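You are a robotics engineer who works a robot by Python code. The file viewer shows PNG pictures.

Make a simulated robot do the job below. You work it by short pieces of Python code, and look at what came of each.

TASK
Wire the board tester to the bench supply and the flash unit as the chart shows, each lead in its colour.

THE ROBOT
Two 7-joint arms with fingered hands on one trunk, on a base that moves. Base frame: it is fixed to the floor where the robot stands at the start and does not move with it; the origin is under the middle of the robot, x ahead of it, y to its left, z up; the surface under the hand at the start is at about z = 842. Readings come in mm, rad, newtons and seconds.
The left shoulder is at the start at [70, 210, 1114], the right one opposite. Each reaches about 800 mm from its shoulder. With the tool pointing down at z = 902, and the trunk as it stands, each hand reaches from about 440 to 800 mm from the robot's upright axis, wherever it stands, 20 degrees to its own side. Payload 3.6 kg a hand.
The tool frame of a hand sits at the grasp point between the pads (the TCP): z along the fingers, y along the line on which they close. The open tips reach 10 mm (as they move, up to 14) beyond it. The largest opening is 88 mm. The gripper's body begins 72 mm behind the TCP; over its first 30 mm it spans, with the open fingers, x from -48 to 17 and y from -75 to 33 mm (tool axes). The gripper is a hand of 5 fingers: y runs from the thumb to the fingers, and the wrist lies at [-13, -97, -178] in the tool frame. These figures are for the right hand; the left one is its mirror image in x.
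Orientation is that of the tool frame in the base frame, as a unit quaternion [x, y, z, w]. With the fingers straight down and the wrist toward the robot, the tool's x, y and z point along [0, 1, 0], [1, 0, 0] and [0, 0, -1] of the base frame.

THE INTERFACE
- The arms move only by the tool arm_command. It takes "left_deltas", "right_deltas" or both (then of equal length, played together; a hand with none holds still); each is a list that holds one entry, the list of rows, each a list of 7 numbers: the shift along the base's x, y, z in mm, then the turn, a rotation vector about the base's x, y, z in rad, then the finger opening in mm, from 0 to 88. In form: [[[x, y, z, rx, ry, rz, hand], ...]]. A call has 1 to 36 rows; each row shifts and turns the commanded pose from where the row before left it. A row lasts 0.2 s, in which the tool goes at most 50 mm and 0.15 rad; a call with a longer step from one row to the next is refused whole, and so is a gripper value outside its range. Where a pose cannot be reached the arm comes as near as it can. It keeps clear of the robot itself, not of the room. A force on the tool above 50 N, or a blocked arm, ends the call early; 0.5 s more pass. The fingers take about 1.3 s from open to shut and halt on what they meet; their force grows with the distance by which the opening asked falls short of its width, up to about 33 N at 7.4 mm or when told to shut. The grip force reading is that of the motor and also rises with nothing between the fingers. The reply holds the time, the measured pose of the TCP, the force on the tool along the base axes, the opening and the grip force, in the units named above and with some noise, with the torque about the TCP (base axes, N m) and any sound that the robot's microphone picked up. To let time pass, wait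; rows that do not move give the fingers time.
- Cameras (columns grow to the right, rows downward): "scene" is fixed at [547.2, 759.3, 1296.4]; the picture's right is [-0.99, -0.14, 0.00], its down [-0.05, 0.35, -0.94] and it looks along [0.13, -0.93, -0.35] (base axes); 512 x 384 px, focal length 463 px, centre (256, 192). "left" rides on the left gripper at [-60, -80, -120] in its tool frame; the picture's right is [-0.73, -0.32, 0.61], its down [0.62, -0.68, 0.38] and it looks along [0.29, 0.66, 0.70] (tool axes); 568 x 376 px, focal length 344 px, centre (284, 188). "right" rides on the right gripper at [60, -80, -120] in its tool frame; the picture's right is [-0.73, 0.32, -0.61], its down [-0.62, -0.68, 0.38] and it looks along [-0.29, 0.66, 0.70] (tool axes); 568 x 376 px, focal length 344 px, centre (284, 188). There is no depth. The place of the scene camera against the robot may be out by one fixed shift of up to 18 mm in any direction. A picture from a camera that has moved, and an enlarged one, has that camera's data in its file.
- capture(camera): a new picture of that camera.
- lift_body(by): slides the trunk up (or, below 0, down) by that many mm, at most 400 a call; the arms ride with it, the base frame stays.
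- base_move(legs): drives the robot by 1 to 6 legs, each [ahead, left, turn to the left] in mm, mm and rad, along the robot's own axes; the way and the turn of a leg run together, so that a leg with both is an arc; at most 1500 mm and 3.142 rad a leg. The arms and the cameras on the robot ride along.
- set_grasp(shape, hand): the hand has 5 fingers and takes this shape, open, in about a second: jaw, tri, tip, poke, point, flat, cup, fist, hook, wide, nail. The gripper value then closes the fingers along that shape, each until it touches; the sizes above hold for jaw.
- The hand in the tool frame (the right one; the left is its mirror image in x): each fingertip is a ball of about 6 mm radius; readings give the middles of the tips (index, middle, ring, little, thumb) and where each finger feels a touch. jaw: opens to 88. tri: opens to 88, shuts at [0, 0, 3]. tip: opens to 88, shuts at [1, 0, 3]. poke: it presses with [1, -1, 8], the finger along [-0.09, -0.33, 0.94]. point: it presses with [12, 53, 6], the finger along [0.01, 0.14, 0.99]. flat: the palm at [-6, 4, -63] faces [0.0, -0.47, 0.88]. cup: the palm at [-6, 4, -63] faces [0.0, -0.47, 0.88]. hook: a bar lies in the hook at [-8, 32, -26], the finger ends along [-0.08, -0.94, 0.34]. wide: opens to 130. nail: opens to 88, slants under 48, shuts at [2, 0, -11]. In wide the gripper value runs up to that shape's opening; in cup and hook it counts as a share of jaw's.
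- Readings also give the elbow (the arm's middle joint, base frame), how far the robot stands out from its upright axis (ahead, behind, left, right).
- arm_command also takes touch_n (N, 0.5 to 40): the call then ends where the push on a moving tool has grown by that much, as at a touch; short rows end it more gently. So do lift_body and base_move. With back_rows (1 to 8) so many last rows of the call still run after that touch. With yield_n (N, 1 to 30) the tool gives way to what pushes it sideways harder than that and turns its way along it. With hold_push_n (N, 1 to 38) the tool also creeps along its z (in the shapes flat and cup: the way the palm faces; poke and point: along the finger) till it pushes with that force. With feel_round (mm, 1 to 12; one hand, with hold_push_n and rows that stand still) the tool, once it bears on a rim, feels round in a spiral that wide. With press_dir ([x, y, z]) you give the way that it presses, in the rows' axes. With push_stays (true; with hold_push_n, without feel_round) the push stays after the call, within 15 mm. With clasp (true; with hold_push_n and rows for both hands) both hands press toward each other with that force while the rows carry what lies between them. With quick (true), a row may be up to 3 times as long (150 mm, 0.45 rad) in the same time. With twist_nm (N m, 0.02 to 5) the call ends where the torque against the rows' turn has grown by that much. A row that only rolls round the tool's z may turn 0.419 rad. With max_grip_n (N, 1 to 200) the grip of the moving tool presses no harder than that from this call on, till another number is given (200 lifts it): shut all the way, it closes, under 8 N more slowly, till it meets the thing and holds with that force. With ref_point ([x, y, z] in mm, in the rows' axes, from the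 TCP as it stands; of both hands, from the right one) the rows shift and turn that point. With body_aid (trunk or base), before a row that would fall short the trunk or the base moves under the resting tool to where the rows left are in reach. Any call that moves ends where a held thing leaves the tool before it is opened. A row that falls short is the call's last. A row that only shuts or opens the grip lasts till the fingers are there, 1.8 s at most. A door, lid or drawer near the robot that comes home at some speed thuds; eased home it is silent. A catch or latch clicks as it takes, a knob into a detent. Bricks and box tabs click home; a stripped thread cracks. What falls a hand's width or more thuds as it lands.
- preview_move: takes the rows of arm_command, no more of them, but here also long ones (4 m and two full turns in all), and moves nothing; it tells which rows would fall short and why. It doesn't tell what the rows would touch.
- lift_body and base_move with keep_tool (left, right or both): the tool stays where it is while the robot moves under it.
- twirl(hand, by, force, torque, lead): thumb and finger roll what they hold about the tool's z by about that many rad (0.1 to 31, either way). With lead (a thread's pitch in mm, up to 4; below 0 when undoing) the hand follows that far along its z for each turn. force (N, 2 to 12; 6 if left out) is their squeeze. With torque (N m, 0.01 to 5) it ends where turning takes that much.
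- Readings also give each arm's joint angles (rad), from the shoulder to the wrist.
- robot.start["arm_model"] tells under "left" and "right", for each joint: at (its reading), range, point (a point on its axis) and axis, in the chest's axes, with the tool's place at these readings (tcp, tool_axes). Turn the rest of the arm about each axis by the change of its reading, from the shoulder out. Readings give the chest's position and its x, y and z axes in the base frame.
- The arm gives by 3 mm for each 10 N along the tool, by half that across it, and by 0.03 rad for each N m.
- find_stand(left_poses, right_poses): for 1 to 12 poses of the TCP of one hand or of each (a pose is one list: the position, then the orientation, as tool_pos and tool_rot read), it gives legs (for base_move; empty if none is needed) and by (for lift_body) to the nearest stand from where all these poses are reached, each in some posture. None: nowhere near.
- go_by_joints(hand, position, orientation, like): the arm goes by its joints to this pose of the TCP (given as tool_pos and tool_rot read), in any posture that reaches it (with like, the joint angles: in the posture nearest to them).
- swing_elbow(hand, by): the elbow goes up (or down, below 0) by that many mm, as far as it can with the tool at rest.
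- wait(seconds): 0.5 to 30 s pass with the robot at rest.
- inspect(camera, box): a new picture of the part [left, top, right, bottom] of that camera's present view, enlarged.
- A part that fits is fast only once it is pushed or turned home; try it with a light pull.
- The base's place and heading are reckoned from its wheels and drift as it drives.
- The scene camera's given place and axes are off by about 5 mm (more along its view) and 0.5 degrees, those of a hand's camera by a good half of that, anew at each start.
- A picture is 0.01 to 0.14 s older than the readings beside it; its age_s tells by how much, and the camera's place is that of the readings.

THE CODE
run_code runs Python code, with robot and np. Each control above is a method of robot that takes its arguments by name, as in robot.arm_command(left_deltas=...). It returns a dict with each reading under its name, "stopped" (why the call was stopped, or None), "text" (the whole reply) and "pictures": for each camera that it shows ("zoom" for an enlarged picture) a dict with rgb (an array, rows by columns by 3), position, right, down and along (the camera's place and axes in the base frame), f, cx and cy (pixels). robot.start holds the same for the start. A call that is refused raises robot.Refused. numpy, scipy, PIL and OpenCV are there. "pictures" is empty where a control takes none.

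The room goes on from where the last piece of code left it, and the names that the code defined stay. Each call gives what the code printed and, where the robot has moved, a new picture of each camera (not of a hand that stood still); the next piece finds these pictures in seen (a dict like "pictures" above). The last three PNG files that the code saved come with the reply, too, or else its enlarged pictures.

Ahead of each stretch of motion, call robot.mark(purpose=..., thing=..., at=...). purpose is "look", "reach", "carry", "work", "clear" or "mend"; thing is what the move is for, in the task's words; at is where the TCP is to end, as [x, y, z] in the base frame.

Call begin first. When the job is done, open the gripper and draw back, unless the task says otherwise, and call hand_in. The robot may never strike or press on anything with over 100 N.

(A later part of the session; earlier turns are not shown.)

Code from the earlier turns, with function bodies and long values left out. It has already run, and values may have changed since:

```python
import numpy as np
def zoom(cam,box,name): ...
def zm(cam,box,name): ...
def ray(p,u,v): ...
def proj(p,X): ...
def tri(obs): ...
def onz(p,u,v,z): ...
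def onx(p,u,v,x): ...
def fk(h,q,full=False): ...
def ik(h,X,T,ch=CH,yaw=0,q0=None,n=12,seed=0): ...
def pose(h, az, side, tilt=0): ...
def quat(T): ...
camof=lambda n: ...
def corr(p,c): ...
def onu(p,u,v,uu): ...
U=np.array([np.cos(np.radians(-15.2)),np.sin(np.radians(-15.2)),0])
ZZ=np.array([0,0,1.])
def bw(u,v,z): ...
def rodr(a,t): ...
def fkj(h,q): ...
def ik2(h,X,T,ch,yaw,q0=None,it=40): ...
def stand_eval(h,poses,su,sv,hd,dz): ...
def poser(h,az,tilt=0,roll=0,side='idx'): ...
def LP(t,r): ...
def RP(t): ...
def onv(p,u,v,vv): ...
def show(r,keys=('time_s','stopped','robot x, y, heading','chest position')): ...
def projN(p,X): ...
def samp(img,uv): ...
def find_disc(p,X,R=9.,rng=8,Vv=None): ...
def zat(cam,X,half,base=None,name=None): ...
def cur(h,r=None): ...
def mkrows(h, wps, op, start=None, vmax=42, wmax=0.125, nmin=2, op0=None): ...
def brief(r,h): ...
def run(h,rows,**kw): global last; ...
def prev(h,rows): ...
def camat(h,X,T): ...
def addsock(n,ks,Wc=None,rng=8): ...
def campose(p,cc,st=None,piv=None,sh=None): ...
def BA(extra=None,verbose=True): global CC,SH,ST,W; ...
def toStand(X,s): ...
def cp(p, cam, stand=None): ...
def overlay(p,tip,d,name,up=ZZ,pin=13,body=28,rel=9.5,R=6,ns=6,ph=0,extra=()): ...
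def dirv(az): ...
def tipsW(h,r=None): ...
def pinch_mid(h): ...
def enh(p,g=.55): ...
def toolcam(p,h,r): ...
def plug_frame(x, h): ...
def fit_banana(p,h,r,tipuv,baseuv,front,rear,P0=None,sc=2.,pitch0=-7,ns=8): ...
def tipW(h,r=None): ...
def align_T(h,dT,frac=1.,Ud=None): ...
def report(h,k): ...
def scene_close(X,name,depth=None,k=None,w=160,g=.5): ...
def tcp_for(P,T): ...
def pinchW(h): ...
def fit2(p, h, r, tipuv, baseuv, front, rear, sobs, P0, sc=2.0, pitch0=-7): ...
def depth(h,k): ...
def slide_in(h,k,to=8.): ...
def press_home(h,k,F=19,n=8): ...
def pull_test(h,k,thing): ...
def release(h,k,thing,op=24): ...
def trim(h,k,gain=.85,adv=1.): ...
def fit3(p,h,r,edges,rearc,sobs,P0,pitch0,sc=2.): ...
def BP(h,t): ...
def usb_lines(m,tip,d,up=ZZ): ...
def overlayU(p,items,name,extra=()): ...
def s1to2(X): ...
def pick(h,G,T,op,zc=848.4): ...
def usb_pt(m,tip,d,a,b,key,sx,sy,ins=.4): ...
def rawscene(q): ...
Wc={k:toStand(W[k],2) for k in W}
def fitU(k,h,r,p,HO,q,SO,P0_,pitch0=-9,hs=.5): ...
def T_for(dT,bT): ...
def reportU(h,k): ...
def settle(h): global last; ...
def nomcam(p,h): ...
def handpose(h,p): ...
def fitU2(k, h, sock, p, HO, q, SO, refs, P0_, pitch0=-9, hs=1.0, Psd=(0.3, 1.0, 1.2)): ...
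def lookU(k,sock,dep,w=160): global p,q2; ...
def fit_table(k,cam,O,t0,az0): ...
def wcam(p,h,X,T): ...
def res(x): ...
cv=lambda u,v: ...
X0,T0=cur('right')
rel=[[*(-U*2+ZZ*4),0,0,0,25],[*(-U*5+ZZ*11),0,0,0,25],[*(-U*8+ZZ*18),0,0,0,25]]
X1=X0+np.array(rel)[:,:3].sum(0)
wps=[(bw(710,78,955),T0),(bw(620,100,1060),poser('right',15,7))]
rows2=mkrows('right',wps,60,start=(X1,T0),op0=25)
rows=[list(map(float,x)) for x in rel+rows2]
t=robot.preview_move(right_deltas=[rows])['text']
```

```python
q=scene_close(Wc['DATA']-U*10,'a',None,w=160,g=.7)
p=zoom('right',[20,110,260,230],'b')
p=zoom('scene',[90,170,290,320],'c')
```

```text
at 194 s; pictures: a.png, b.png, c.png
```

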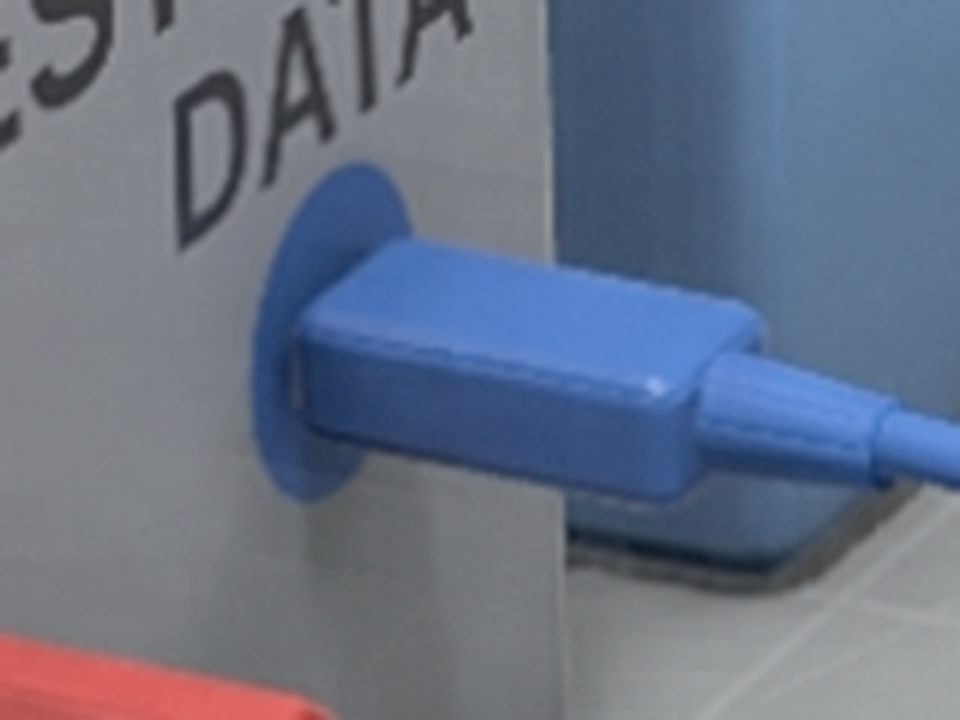

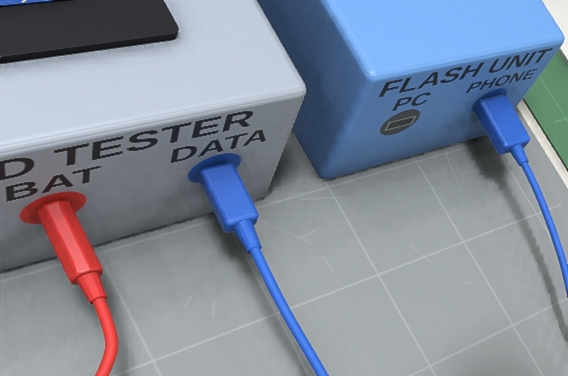

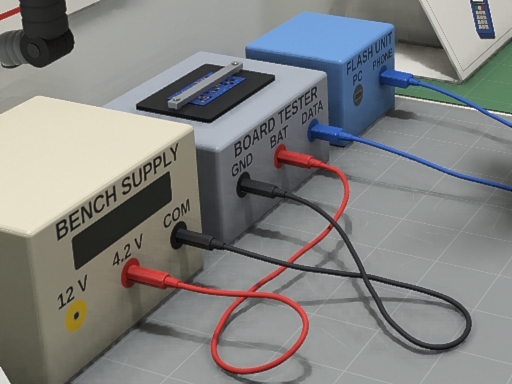

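```python
from PIL import Image
print(list(Wc.keys()))
ims=[]
for k in Wc:
    if k in ('DATA','PC','12V','12 V','12'): continue
    scene_close(Wc[k]-U*10,'t',None,w=200,g=.7)
    ims.append(Image.open('t.png').convert('RGB').resize((480,360)))
W=Image.new('RGB',(480*3,360*((len(ims)+2)//3)))
for i,im in enumerate(ims): W.paste(im,((i%3)*480,(i//3)*360))
W.save('all.png')
p=zoom('scene',[0,70,200,220],'chart')
```

```text
['12V', '4.2', 'COM', 'GND', 'BAT', 'DATA', 'PC', 'PHONE', 'blk1tip', 'blk2tip', 'red1tip', 'red2tip', 'Atip', 'Ctip', 'blk1front', 'blk1tail', 'blk2front', 'blk2tail', 'red1tail', 'red2tail', 'Atail', 'Ac1', 'Ac2', 'Ah1', 'Ah2', 'Ah3']
at 194 s; pictures: t.png, chart.png
```

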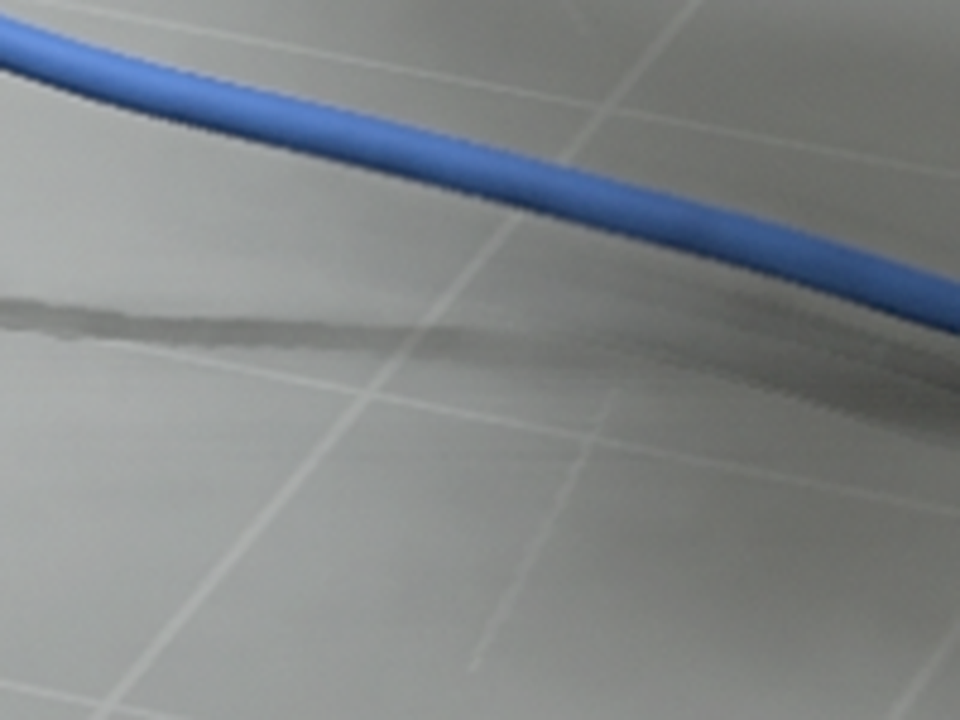

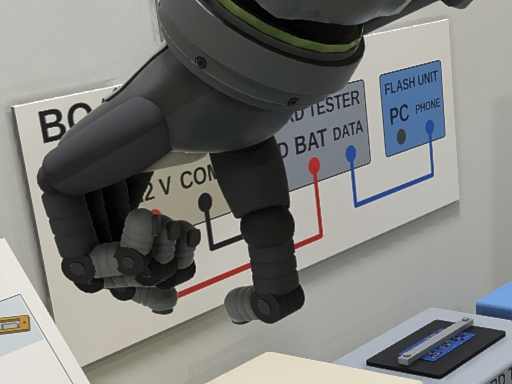

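```python
ims=[]
for k in ['4.2','COM','GND','BAT','DATA','PHONE']:
    scene_close(Wc[k]-U*10,'t',None,w=200,g=.7)
    ims.append(Image.open('t.png').convert('RGB').resize((400,300)))
W=Image.new('RGB',(1200,600))
for i,im in enumerate(ims): W.paste(im,((i%3)*400,(i//3)*300))
W.save('six.png')
```

```text
at 194 s; pictures: t.png, six.png
```

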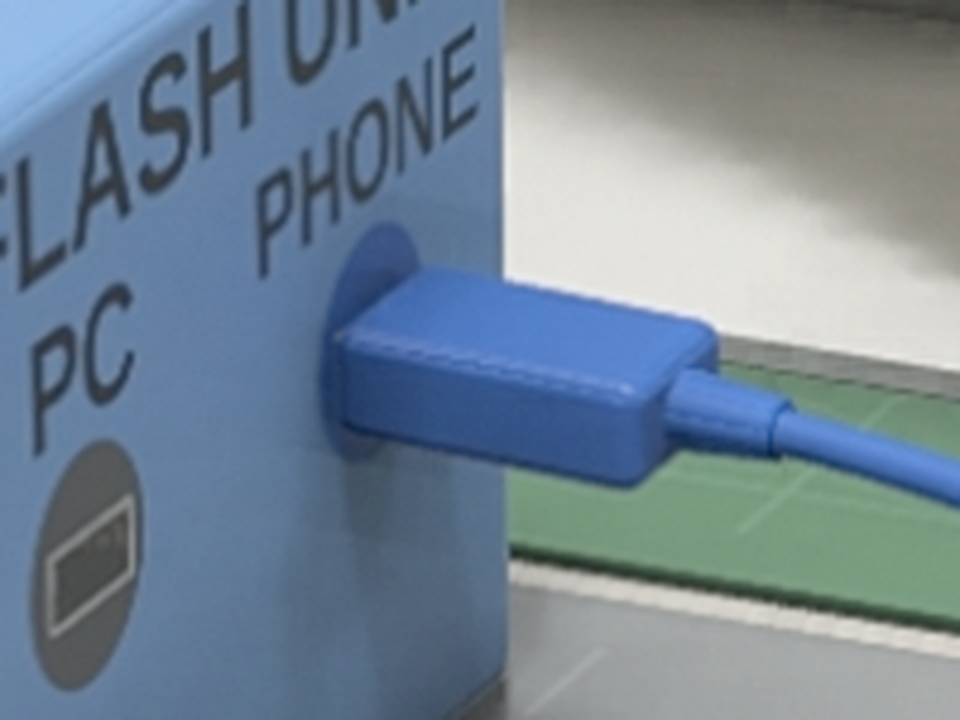

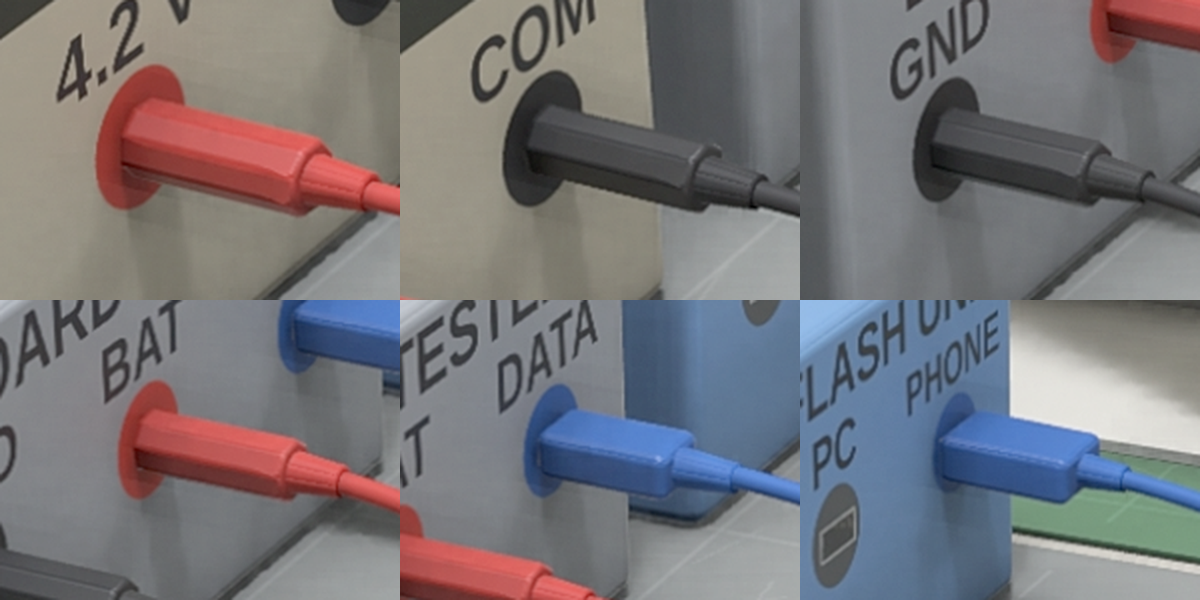

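Request:
hand_in()

```text
Handed in.
```

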